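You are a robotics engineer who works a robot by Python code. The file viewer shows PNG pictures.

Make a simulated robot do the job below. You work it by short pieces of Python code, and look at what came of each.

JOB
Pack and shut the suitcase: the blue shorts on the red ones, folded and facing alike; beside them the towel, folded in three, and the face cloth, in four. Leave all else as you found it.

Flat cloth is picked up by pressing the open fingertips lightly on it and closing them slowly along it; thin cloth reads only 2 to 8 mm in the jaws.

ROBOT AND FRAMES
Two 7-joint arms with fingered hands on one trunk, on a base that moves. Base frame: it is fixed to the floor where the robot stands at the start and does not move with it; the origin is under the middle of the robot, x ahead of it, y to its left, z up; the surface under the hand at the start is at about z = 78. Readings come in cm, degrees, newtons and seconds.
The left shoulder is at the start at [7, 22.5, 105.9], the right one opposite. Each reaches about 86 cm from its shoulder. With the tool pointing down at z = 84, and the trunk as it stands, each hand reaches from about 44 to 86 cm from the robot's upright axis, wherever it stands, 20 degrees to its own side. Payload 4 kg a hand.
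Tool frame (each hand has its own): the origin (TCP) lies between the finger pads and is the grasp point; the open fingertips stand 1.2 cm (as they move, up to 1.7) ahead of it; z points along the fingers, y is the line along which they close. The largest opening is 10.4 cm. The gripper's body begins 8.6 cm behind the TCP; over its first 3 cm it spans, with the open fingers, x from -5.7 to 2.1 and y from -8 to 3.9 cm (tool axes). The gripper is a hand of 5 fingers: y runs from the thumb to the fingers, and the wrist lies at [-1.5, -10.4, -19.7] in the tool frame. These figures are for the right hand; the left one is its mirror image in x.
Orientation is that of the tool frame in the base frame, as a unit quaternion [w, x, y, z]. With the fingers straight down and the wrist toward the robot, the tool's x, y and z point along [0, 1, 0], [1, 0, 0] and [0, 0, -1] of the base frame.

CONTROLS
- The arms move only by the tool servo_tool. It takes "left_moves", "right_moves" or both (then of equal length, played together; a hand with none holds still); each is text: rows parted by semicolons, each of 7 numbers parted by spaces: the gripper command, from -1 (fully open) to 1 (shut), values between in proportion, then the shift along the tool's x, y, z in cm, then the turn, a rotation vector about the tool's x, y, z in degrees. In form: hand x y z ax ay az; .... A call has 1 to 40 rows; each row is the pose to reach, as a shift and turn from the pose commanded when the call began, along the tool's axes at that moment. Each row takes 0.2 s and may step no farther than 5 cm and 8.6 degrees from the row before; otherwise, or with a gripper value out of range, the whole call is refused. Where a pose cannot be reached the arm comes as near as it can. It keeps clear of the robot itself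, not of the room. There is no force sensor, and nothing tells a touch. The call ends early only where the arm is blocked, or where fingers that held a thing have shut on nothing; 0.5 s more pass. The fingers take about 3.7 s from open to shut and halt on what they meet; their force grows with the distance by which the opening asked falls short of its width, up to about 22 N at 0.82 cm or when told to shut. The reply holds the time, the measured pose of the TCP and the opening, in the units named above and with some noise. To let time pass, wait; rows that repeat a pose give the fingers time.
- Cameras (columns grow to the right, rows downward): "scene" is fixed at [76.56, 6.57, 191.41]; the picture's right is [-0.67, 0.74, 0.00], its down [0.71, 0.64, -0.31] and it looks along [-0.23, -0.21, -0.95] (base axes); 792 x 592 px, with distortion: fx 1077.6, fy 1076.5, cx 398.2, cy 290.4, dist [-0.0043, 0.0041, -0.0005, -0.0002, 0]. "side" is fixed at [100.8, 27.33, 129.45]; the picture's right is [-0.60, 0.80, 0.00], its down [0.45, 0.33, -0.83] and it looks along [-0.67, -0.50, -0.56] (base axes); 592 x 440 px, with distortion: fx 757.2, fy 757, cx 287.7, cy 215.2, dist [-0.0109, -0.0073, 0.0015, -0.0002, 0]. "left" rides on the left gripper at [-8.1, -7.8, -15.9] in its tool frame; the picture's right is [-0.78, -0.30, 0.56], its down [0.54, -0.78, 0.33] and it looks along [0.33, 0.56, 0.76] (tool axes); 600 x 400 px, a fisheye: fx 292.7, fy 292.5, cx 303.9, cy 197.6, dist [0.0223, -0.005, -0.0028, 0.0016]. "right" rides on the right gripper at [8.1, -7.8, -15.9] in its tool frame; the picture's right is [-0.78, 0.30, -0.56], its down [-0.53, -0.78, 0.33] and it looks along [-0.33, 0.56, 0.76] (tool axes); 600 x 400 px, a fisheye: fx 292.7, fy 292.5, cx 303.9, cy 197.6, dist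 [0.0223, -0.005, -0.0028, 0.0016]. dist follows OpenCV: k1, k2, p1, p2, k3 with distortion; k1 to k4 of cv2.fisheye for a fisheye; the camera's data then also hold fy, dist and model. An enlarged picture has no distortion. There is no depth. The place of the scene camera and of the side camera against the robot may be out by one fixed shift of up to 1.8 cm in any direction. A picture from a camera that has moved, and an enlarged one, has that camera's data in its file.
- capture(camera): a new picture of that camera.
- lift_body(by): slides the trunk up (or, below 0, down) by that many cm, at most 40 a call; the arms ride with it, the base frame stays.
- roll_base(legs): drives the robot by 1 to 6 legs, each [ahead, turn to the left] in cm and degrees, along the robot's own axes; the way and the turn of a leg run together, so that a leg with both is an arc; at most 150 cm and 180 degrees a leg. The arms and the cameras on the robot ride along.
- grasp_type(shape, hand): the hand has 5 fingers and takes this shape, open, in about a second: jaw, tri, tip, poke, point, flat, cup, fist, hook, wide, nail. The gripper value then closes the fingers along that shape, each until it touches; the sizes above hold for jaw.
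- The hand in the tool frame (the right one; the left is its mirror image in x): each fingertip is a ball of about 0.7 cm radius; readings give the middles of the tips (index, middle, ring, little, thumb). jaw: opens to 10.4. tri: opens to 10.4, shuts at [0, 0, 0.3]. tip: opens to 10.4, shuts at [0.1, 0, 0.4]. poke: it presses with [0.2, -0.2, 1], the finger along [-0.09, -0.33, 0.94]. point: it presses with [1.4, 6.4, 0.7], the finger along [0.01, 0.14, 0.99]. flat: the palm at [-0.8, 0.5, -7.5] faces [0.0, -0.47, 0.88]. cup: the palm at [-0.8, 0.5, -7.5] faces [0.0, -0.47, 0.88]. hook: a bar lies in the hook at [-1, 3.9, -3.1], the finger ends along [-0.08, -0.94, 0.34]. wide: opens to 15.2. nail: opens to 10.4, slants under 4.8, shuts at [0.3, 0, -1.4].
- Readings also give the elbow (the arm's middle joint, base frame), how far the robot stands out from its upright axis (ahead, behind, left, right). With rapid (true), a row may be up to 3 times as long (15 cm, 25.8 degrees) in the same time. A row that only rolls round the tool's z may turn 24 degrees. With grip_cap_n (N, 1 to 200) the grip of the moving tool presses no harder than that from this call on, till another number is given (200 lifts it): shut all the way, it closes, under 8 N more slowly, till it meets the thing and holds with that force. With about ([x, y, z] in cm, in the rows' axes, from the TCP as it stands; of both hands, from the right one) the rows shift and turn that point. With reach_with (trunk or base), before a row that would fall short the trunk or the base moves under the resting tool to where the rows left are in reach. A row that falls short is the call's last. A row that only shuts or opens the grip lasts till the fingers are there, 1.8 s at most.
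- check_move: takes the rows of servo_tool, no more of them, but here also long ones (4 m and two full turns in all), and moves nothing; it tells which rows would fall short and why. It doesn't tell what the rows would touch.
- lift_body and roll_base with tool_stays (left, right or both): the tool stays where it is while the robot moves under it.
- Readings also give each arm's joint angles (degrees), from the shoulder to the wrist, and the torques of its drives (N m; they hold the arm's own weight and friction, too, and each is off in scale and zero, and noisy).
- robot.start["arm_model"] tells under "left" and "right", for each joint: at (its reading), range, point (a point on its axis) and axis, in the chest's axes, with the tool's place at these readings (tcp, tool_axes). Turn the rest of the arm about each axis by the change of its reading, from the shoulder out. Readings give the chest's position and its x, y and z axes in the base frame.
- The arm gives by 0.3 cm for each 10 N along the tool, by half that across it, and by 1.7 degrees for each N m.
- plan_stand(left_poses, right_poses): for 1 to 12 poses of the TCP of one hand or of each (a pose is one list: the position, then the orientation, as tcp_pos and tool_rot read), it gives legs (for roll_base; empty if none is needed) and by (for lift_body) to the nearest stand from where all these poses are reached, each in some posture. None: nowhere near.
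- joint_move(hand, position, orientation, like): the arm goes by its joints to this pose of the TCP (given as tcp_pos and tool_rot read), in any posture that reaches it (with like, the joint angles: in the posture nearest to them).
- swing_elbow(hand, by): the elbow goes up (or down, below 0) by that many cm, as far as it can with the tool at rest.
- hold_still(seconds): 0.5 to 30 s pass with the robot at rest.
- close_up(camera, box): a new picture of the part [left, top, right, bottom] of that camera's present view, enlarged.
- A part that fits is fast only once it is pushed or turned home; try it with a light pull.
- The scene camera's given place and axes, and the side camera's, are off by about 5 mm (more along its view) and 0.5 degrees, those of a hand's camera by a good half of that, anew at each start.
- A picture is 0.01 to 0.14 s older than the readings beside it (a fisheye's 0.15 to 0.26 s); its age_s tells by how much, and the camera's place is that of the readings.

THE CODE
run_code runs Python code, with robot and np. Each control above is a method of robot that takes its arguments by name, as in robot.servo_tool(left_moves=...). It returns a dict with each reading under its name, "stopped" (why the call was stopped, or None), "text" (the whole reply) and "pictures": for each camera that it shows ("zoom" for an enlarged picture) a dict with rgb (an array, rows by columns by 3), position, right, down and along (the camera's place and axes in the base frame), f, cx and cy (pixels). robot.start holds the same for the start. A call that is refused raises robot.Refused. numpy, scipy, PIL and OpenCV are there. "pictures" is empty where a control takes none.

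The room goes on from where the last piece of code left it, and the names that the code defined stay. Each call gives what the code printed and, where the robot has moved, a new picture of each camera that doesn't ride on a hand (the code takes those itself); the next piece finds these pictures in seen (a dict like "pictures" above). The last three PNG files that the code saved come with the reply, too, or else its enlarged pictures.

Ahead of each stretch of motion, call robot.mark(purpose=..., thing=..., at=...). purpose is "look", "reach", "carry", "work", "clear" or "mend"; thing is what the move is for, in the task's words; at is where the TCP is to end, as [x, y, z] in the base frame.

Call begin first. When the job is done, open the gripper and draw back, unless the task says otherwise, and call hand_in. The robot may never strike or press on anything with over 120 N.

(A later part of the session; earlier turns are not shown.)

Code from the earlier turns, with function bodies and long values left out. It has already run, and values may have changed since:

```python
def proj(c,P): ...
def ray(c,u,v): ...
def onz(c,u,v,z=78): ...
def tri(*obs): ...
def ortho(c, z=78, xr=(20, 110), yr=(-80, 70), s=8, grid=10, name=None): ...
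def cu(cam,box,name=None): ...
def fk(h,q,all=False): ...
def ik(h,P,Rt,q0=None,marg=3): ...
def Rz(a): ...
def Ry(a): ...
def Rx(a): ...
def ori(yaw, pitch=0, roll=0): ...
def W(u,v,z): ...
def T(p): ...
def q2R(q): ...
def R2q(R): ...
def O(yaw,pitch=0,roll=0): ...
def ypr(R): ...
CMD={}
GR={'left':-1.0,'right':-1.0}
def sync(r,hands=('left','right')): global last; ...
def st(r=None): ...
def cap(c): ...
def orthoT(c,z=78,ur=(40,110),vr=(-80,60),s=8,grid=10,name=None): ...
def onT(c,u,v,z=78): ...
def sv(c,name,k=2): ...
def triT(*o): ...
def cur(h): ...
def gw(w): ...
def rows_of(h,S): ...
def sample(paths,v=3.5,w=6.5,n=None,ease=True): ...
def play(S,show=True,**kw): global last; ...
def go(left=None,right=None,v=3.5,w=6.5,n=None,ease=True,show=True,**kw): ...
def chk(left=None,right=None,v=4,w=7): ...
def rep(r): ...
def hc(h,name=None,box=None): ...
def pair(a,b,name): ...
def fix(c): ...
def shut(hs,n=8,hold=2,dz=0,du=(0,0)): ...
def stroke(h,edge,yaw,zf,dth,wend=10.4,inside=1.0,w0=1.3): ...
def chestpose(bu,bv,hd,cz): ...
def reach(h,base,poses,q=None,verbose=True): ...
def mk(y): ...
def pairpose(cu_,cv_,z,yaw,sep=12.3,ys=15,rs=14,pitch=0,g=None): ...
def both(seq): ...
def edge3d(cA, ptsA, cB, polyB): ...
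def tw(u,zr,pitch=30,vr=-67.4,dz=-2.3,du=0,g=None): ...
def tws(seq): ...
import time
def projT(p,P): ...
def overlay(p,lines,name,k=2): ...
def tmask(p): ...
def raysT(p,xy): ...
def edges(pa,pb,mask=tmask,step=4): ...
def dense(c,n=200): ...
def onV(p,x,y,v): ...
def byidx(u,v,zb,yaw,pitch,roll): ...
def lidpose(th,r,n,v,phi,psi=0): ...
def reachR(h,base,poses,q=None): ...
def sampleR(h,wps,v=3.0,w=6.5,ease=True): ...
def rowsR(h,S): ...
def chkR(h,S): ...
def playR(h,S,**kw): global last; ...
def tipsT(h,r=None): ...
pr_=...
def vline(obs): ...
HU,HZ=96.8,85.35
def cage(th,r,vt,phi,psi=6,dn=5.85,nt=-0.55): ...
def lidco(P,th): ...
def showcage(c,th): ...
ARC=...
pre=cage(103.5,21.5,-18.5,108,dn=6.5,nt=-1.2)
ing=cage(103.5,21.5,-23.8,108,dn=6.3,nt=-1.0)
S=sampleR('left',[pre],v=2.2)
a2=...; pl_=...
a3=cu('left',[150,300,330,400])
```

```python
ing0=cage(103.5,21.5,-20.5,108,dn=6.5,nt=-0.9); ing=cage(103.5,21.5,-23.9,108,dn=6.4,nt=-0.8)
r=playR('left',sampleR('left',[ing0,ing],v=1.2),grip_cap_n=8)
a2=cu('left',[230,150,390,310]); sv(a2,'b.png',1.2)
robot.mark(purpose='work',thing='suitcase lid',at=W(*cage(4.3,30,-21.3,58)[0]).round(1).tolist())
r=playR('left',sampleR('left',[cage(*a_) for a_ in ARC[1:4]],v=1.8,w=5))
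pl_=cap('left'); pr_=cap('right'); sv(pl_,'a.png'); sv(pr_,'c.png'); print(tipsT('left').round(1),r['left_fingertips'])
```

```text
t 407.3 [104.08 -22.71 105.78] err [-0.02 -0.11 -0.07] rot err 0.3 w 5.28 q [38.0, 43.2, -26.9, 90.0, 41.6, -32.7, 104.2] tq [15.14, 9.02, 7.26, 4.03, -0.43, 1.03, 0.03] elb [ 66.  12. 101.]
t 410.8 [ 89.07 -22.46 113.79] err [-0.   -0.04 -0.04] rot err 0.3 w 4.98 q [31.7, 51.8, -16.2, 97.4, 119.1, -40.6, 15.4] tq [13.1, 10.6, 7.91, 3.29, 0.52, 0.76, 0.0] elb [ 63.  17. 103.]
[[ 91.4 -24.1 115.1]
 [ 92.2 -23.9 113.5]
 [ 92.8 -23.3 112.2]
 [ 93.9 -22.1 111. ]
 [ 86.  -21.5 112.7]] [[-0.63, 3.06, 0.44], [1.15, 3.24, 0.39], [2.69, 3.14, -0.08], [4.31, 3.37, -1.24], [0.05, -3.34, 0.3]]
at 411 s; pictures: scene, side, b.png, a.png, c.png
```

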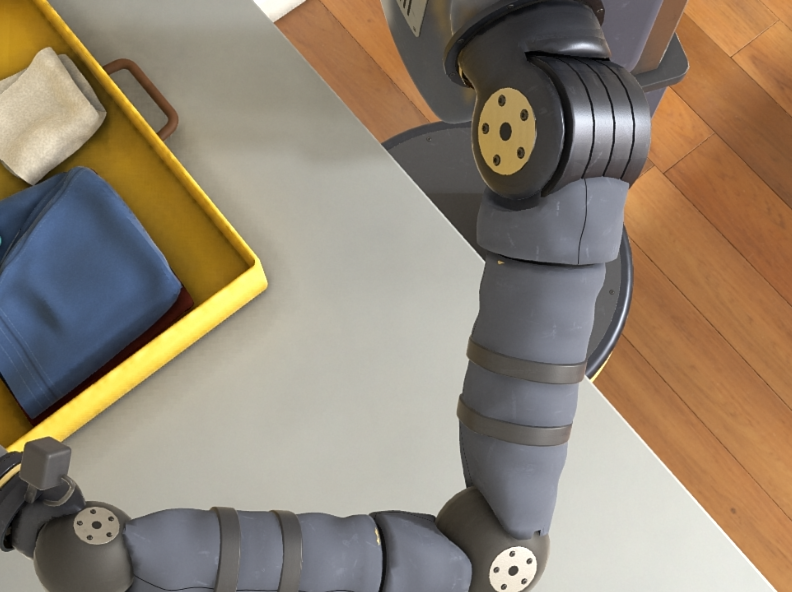

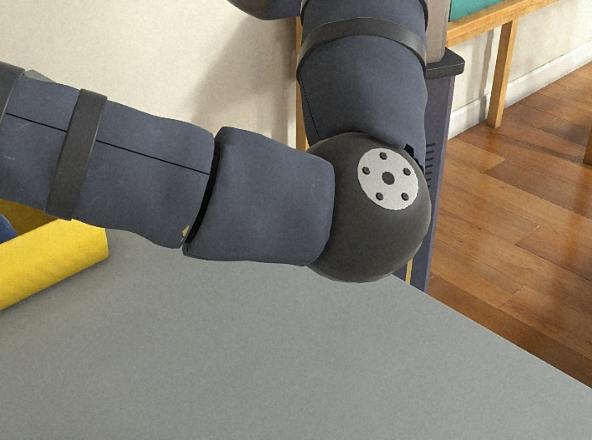

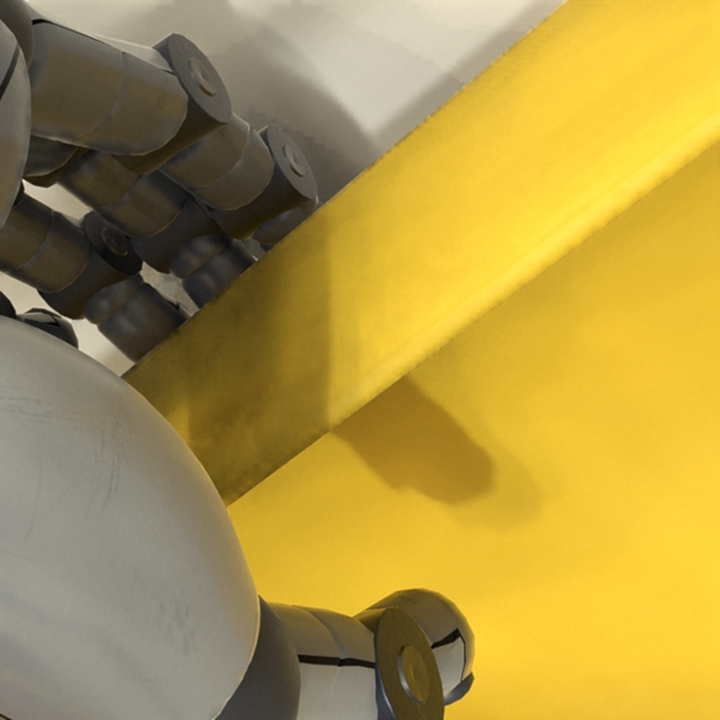

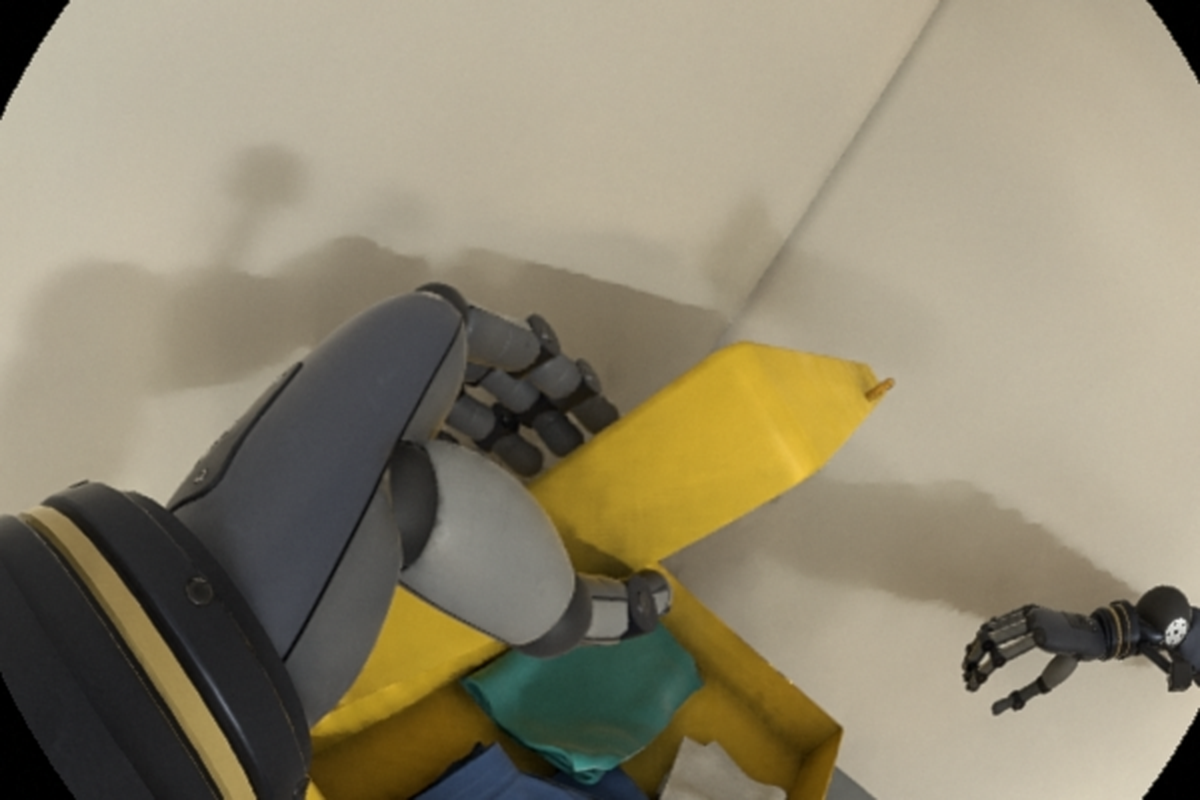

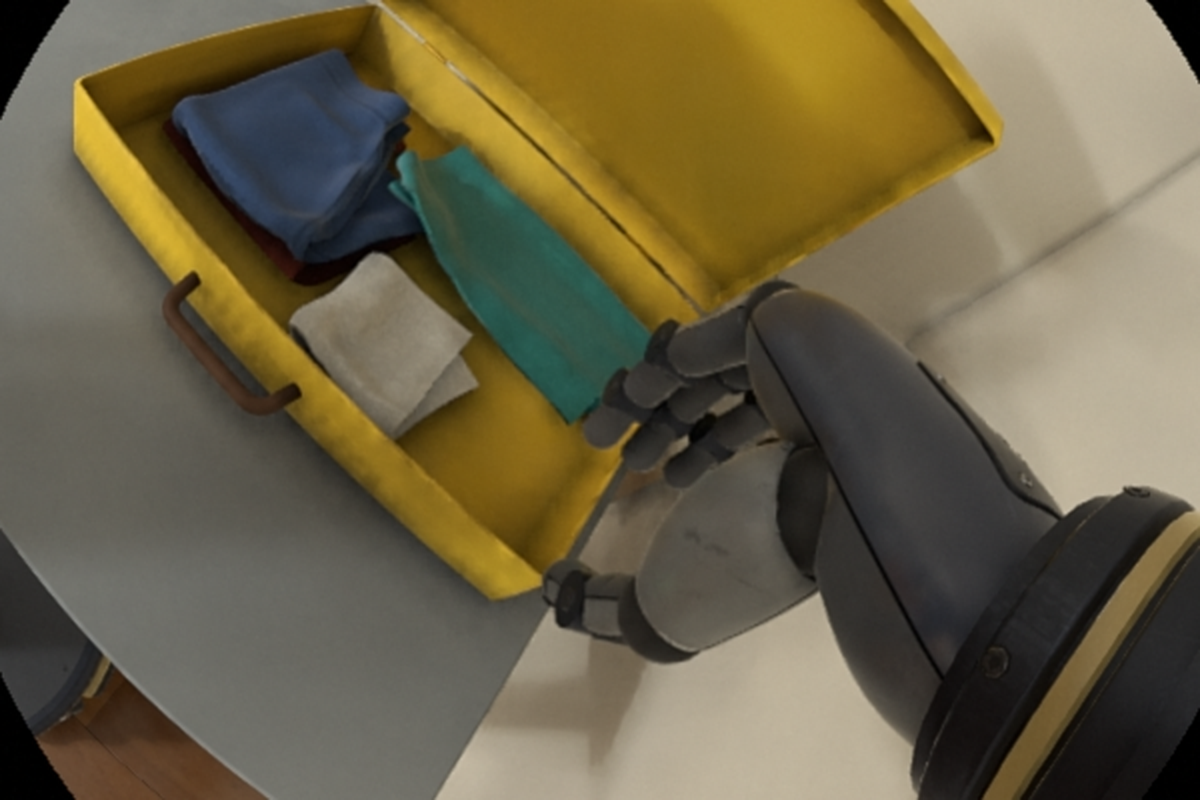

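```python
S=sampleR('left',[cage(*a_) for a_ in ARC[4:]],v=2.4,w=5)
if chkR('left',S):
    r=playR('left',S)
    pl_=cap('left'); pr_=cap('right'); a2=cu('left',[220,150,420,350]); sv(a2,'a.png',1.6); sv(pr_,'c.png'); print(tipsT('left').round(1),r['left_fingertips'])
```

```text
17 rows every row is in reach
left fingertips at the last pose, as now bent (base frame): [[62.8, -34.8, 93.9], [64.5, -35.0, 93.8], [66.2, -34.7, 93.8], [67.9, -33.9, 94.4], [62.9, -31.3, 88.5]]
t 414.7 [ 67.52 -22.94  91.39] err [ 0.02 -0.06 -0.1 ] rot err 0.3 w 5.52 q [-19.5, 25.2, 4.3, 117.5, 115.4, -53.1, -77.2] tq [3.89, 7.28, 3.96, 7.75, 1.47, -0.07, 0.16] elb [40. 14. 91.]
[[ 67.4 -25.2  94.1]
 [ 69.1 -25.   93.8]
 [ 70.8 -24.6  93.9]
 [ 72.4 -23.4  94.6]
 [ 67.  -21.3  88.2]] [[-0.63, 3.44, 0.43], [1.07, 3.35, 0.5], [2.79, 3.49, 0.08], [4.36, 3.7, -1.21], [0.05, -3.64, 0.33]]
at 415 s; pictures: scene, side, a.png, c.png
```

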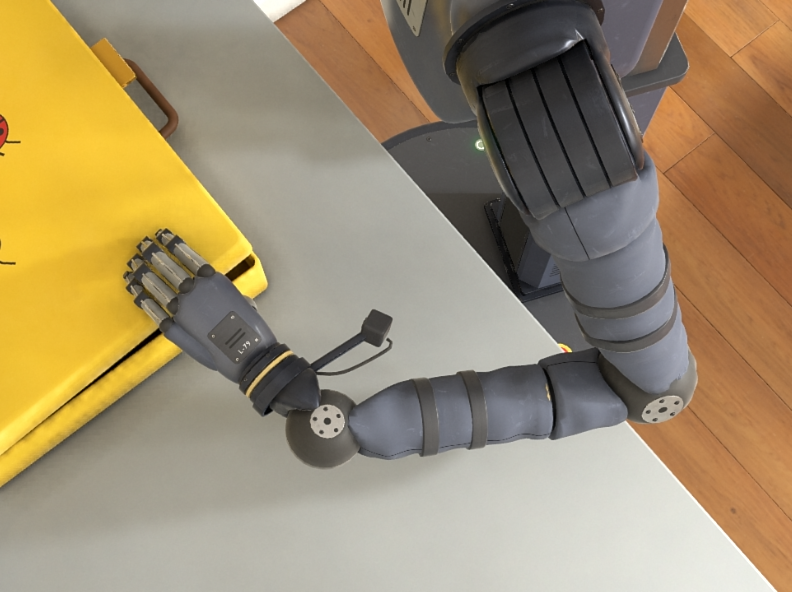

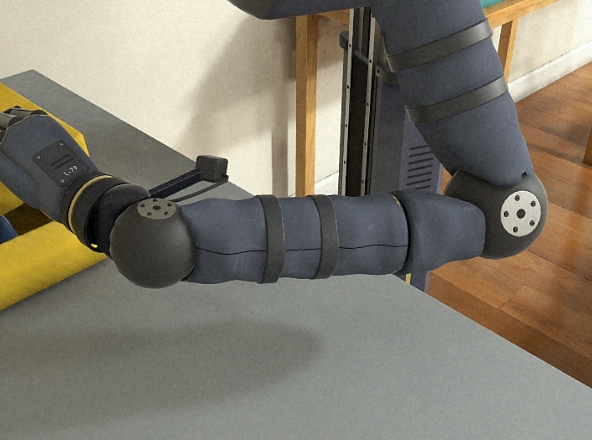

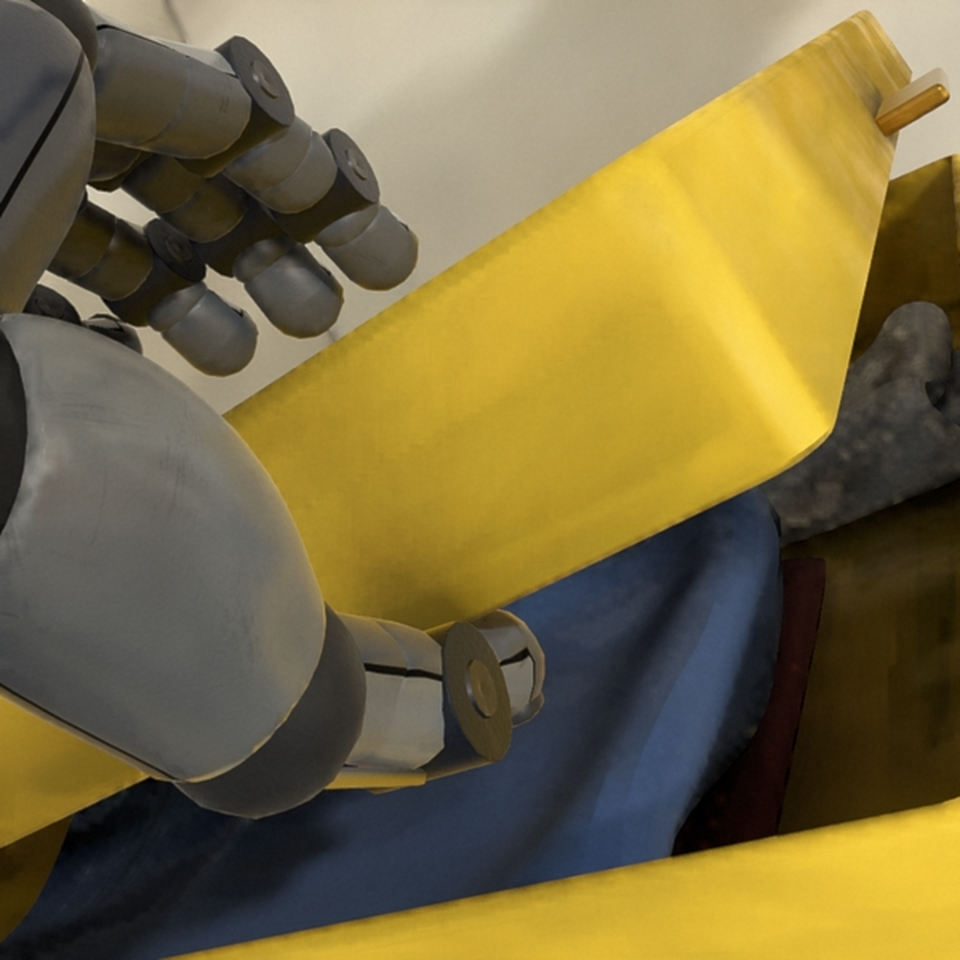

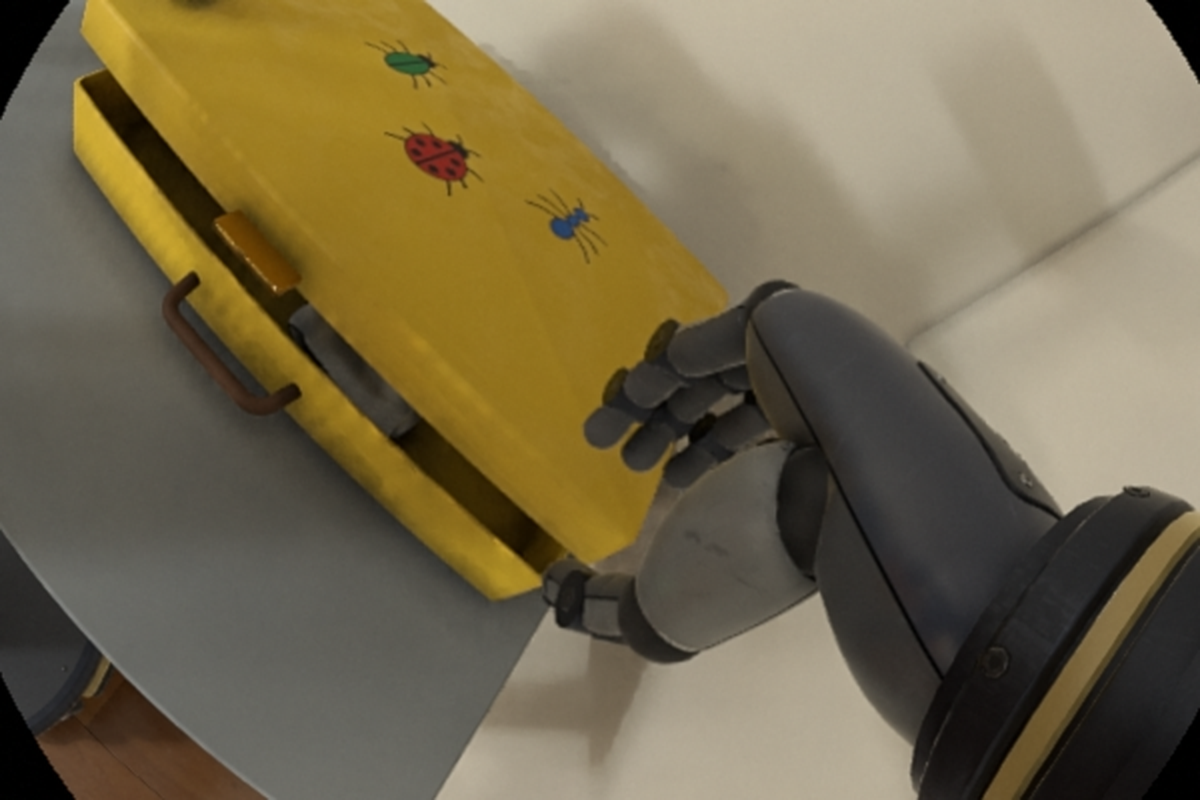

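```python
def onU(p,x,y,u):
    d=raysT(p,[(x,y)])[0]; A=T(p['position']); return A+d*(u-A[0])/d[0]
k=1.6
print('joint',[onU(a2,x/k,y/k,66.2).round(1).tolist() for x,y in [(480,690),(490,762),(455,622),(385,793),(250,818)]])
print('wall top',[onV(a2,x/k,y/k,-20.2).round(1).tolist() for x,y in [(180,958),(600,868),(958,803)]])
print('lid rim',[onV(a2,x/k,y/k,-19.8).round(1).tolist() for x,y in [(5,845),(600,560),(780,472)]],'lid top',[onV(a2,x/k,y/k,-20.0).round(1).tolist() for x,y in [(240,403),(600,170)]])
```

```text
joint [[66.2, -19.4, 88.9], [66.2, -18.8, 88.2], [66.2, -19.6, 89.7], [66.2, -16.8, 89.2], [66.2, -14.8, 90.2]]
wall top [[73.9, -20.2, 85.7], [66.3, -20.2, 85.8], [61.7, -20.2, 85.7]]
lid rim [[75.9, -19.8, 88.4], [64.1, -19.8, 89.8], [61.7, -19.8, 90.1]] lid top [[68.0, -20.0, 93.3], [62.0, -20.0, 94.0]]
at 415 s; pictures: none, as the robot has not moved
```

```python
p0=T(CMD['left'][0]); R_=CMD['left'][1]; g=GR['left']
wp=[(p0+[-0.1,0.2,-1.45],R_,g),(p0+[-0.1,1.4,-1.55],R_,g),(p0+[-0.1,2.1,-1.7],R_,g),(p0+[-0.1,2.9,-2.1],R_,g)]
r=playR('left',sampleR('left',wp,v=0.45))
time.sleep(0.5)
pl_=cap('left'); pr_=cap('right'); a2=cu('left',[220,150,420,350]); sv(a2,'a.png',1.6); b2=cu('right',[20,20,320,320]); sv(b2,'c.png',2); print(tipsT('left').round(1))
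```

```text
t 417.4 [ 67.36 -20.02  89.33] err [-0.03 -0.04 -0.06] rot err 0.3 w 5.36 q [-22.4, 24.8, 8.3, 113.9, 119.3, -58.2, -82.2] tq [2.68, 7.23, 3.97, 6.21, 0.82, -0.01, 0.03] elb [38. 15. 91.]
[[ 67.3 -22.3  92. ]
 [ 69.  -22.1  91.7]
 [ 70.7 -21.7  91.8]
 [ 72.2 -20.5  92.5]
 [ 66.8 -18.5  86.2]]
at 417 s; pictures: scene, side, a.png, c.png
```

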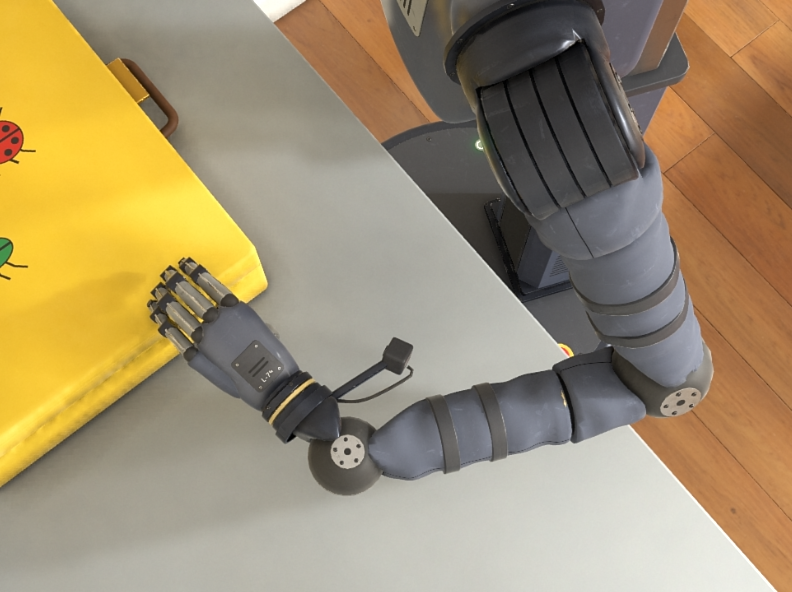

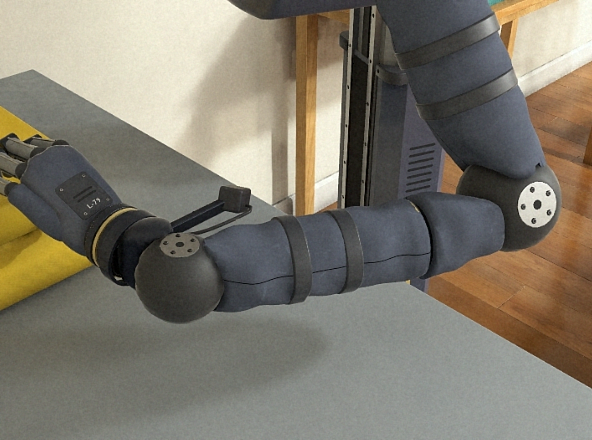

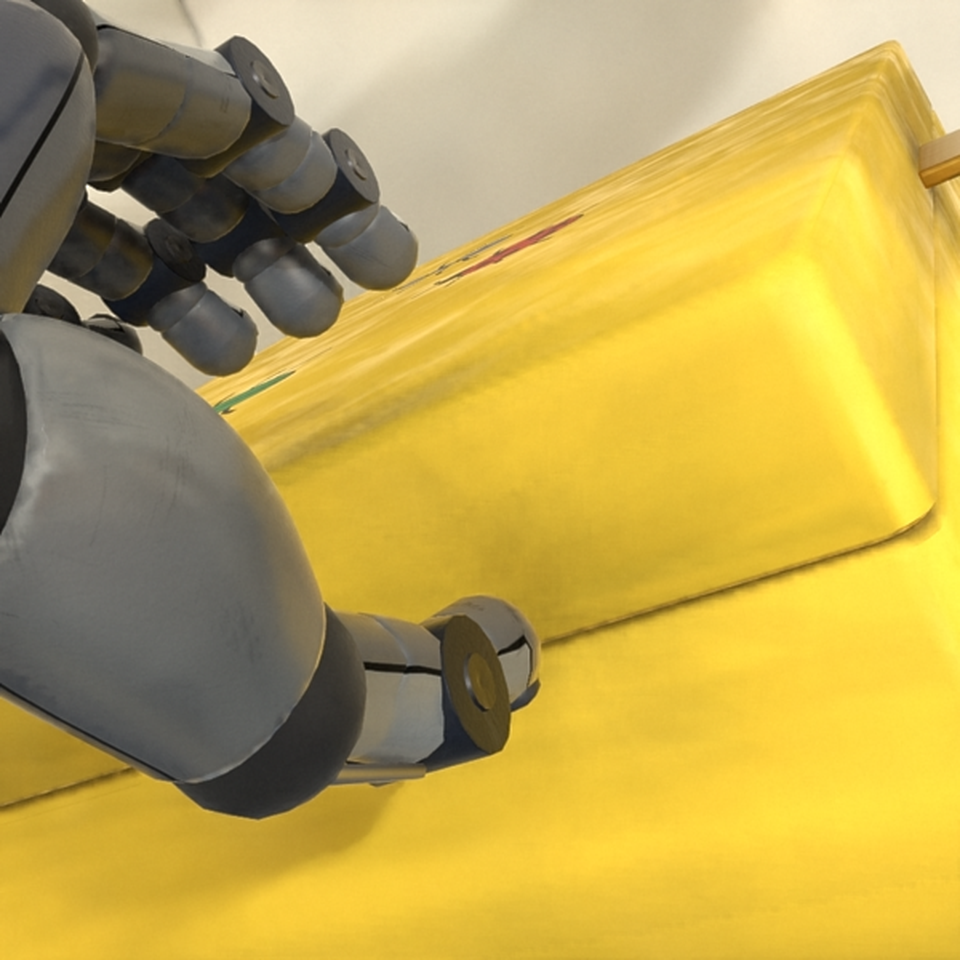

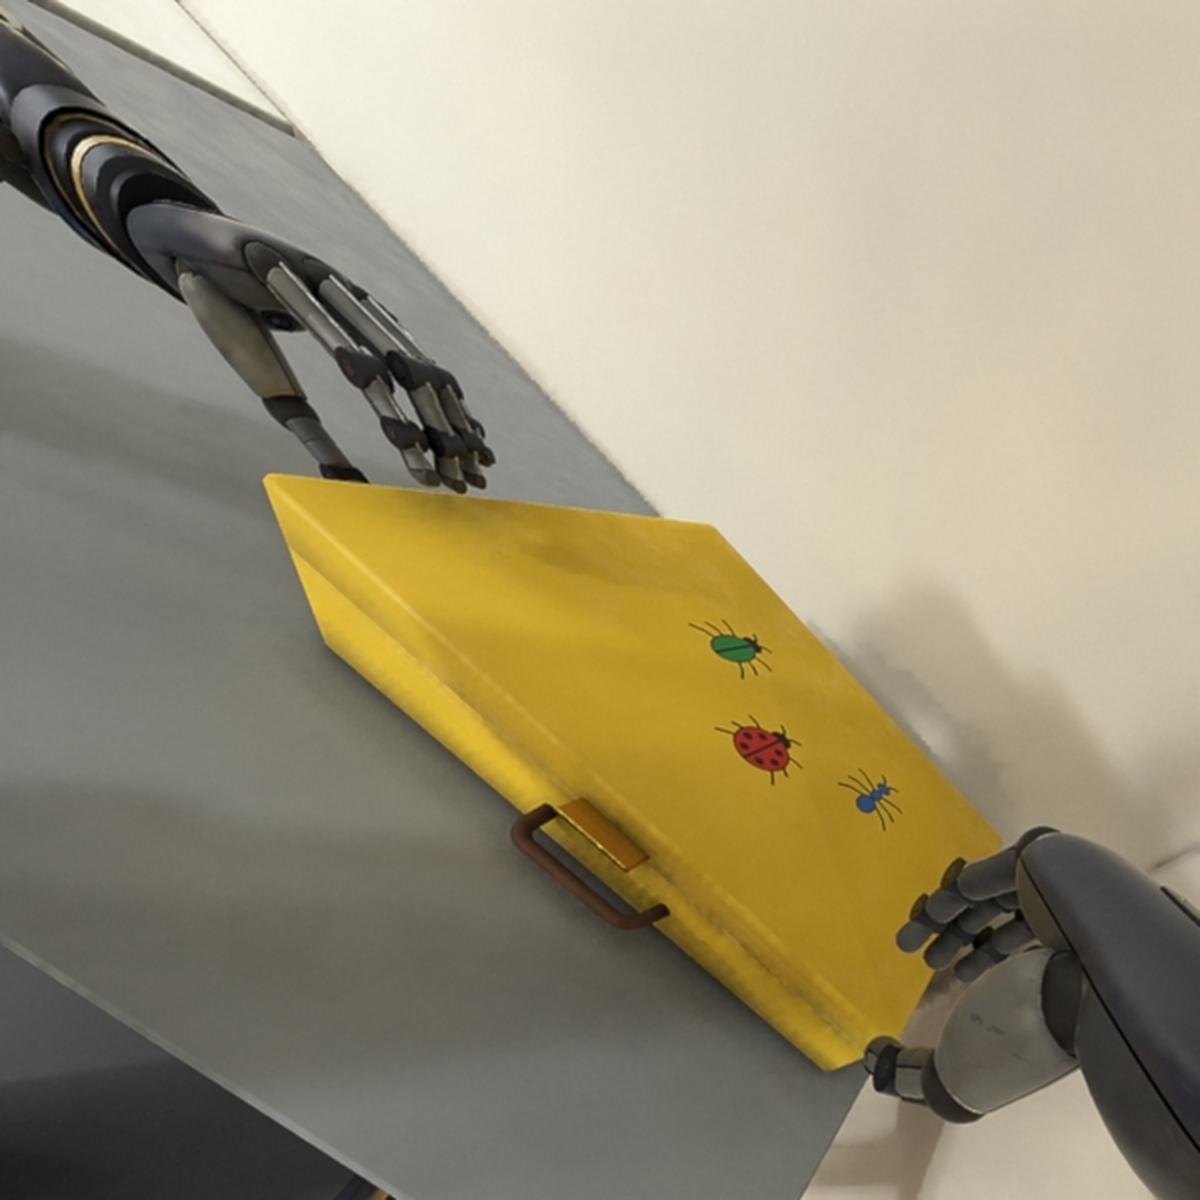

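```python
p0=T(CMD['left'][0]); R_=CMD['left'][1]; g=GR['left']
robot.mark(purpose='work',thing='suitcase lid',at=W(*(p0+[0,0,-1.55])).round(1).tolist())
r=playR('left',sampleR('left',[(p0+[0,0,-1.55],R_,g)],v=0.5)); print(tipsT('left').round(1))
a2=cu('left',[330,220,450,340]); sv(a2,'a.png',1.4)
robot.mark(purpose='clear',thing='suitcase lid',at=W(62,-8,103).round(1).tolist())
R2=O(-70,38,0)
SL=sampleR('left',[(p0+[0,3.5,2.0],R_,gw(7)),(np.array([63,-8,103]),R2,-1.0)],v=3)
cr=cur('right'); n=len(SL)
SR=sample({'right':[(51,-64,106,cr[3],cr[4],cr[5],-1.0)]},n=n)['right']
rl=rowsR('left',SL); rr=rows_of('right',SR)
c=robot.check_move(left_moves=rl,right_moves=rr); print(c['text'][:300])
if 'every row' in c['text'] and len(SR)==n:
    r=robot.servo_tool(left_moves=rl,right_moves=rr); sync(r); GR['left']=GR['right']=-1.0; st(r)
    sv(cap('left'),'b.png'); sv(cap('right'),'c.png')
```

```text
t 418.8 [ 67.39 -20.    87.75] err [-0.01 -0.02 -0.09] rot err 0.3 w 5.36 q [-22.1, 23.6, 7.8, 111.2, 119.4, -59.7, -84.9] tq [3.45, 6.96, 3.67, 5.94, 0.82, -0.07, 0.05] elb [38. 14. 91.]
[[ 67.3 -22.2  90.5]
 [ 69.  -22.1  90.1]
 [ 70.7 -21.6  90.3]
 [ 72.3 -20.5  91. ]
 [ 66.8 -18.5  84.7]]
left hand would fall short: row 10, 11 (row 10: joint 4 at its end (1 is at the shoulder); short by 1.1 cm and 2.0 degrees; the last pose is in reach with the trunk moved by 5.0 cm; with reach_with the robot looks for a place from which the rows are in reach)
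left fingertips at the last pose, as now
at 419 s; pictures: scene, side, a.png
```

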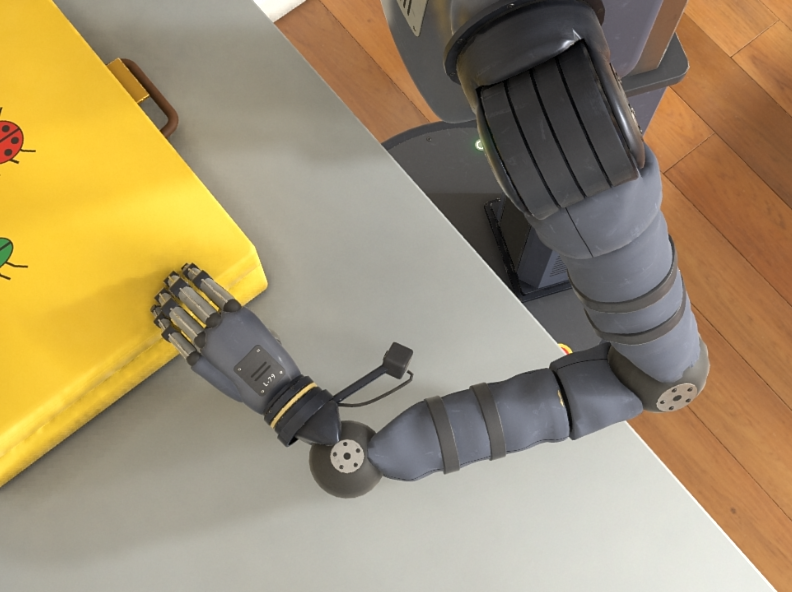

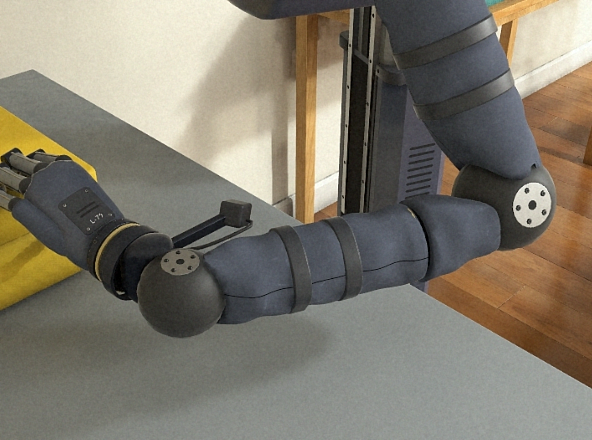

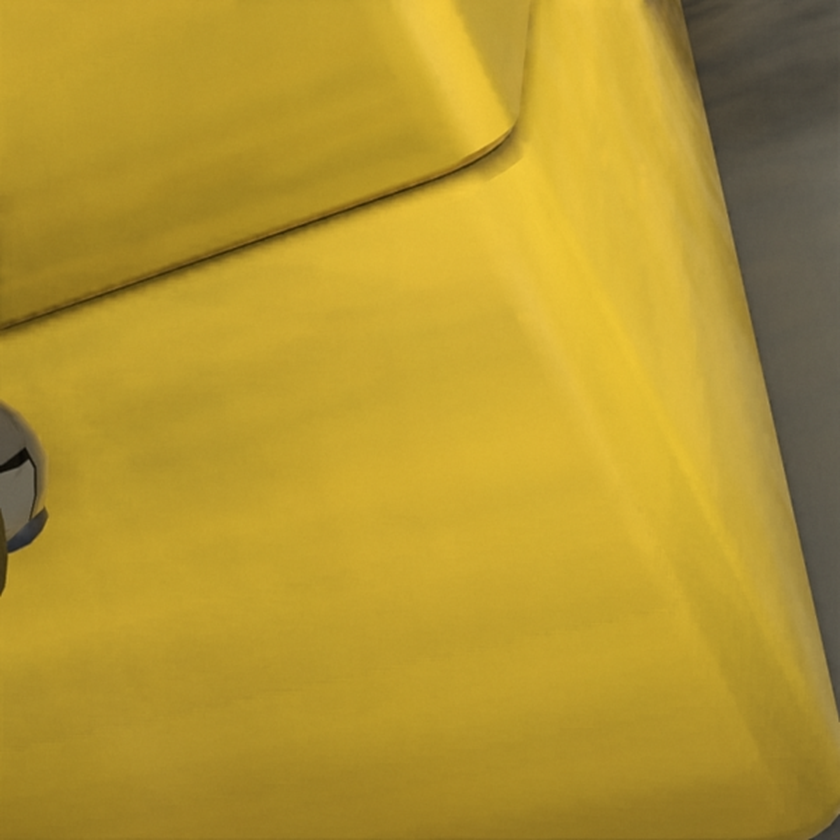

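```python
p0=T(CMD['left'][0])
robot.mark(purpose='clear',thing='suitcase lid',at=W(70,-6,101).round(1).tolist())
SL=sampleR('left',[(p0+[0,3.5,3.2],R_,gw(7)),(np.array([70,-6,101]),O(-75,42,0),-1.0)],v=3)
cr=cur('right'); n=len(SL)
SR=sample({'right':[(51.5,-65,105,cr[3],cr[4],cr[5],-1.0)]},n=n)['right']
rl=rowsR('left',SL); rr=rows_of('right',SR)
c=robot.check_move(left_moves=rl,right_moves=rr); print(c['text'][:300])
if 'every row' in c['text'] and len(SR)==n:
    r=robot.servo_tool(left_moves=rl,right_moves=rr); sync(r); GR['left']=GR['right']=-1.0; st(r)
    sv(cap('left'),'b.png'); sv(cap('right'),'c.png')
```

```text
every row is in reach
left fingertips at the last pose, as now bent (base frame): [[68.0, -19.4, 103.0], [69.7, -19.2, 103.0], [71.3, -18.8, 103.3], [72.8, -18.0, 104.3], [68.0, -14.1, 98.4]]
right fingertips at the last pose, as now bent (base frame): [[43.7, -71.2, 105.0], [43.8, -72.9, 105.0], [4
t 421.5 stopped None | base [ 26.8 -20.2] hd -22.4 chest z 119.68
  left [ 70.    -5.99 101.  ] [-75.2  42.1   0.1] w 9.68 err [0. 0. 0.] q [-39.2, 41.8, 44.9, 128.7, 123.4, -58.8, -62.0] elb [ 38.  25. 100.]
  right [ 51.49 -64.99 104.94] [13.4  8.  -0.1] w 10.36 err [0. 0. 0.] q [39.4, 107.8, -40.6, 131.7, 108.0, -36.5, -10.7] elb [  8. -71. 128.]
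at 423 s; pictures: scene, side, b.png, c.png
```

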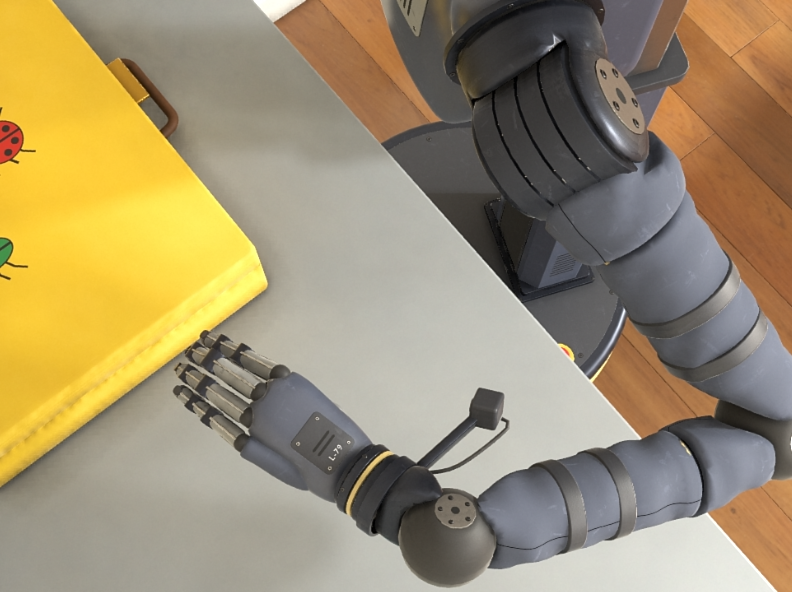

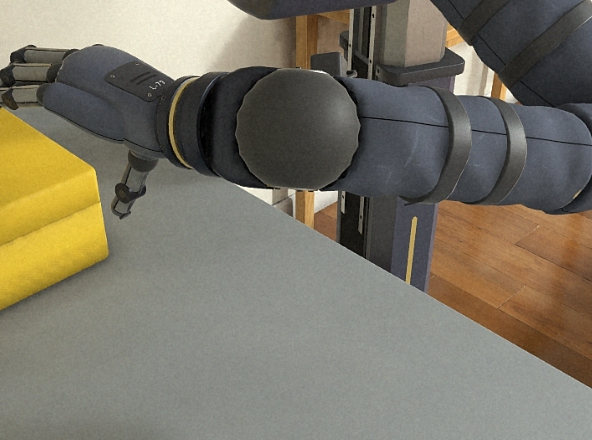

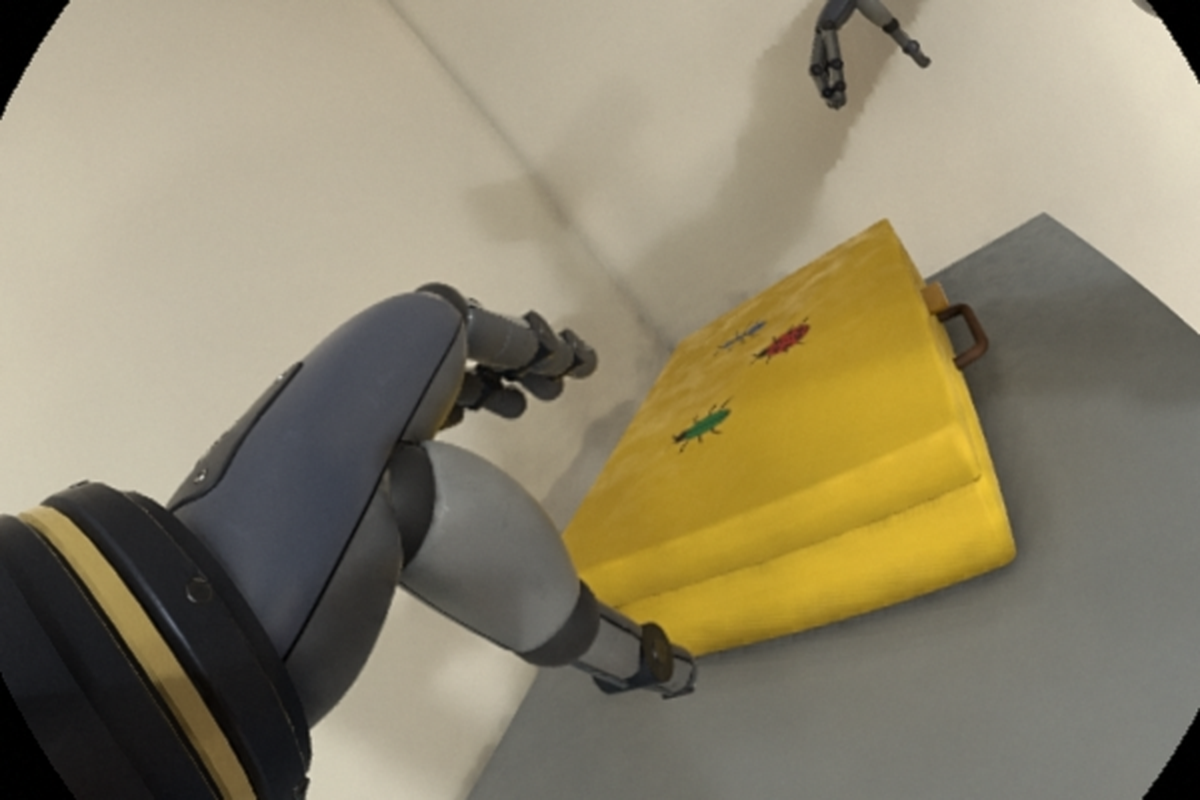

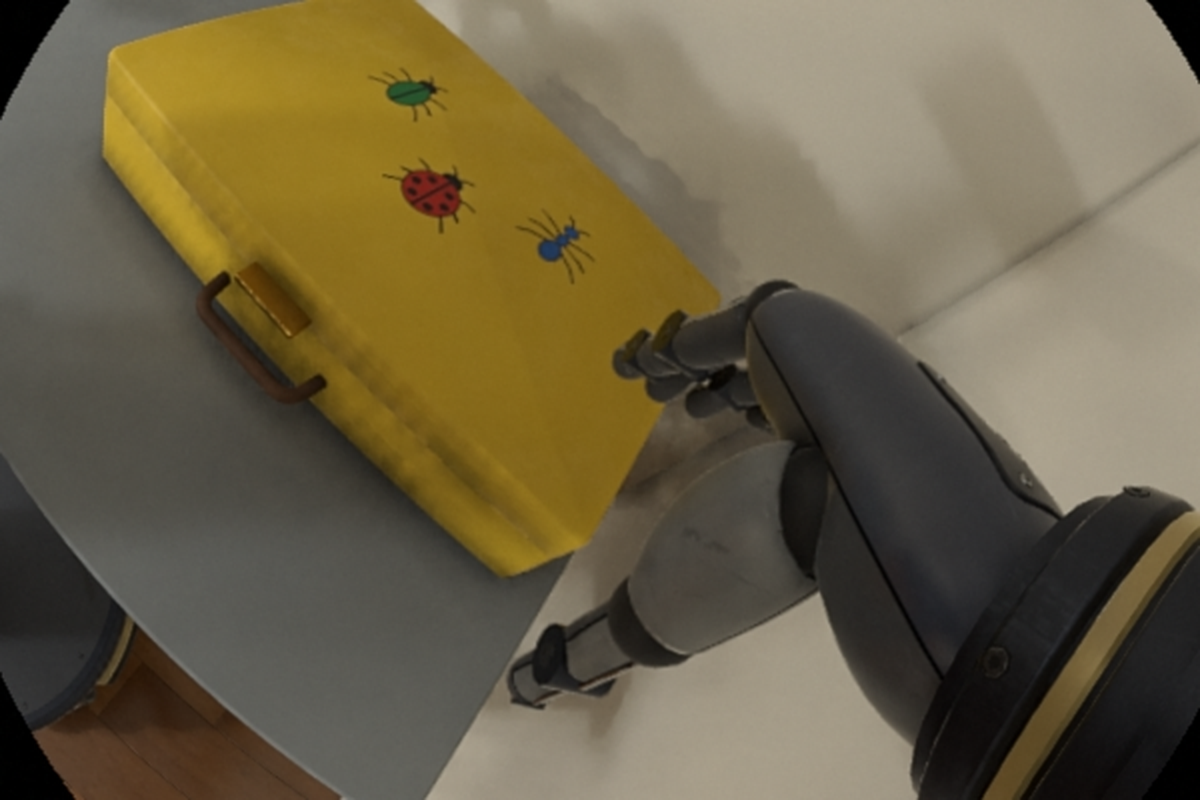

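Request:
hand_in()

```text
Handed in.
```

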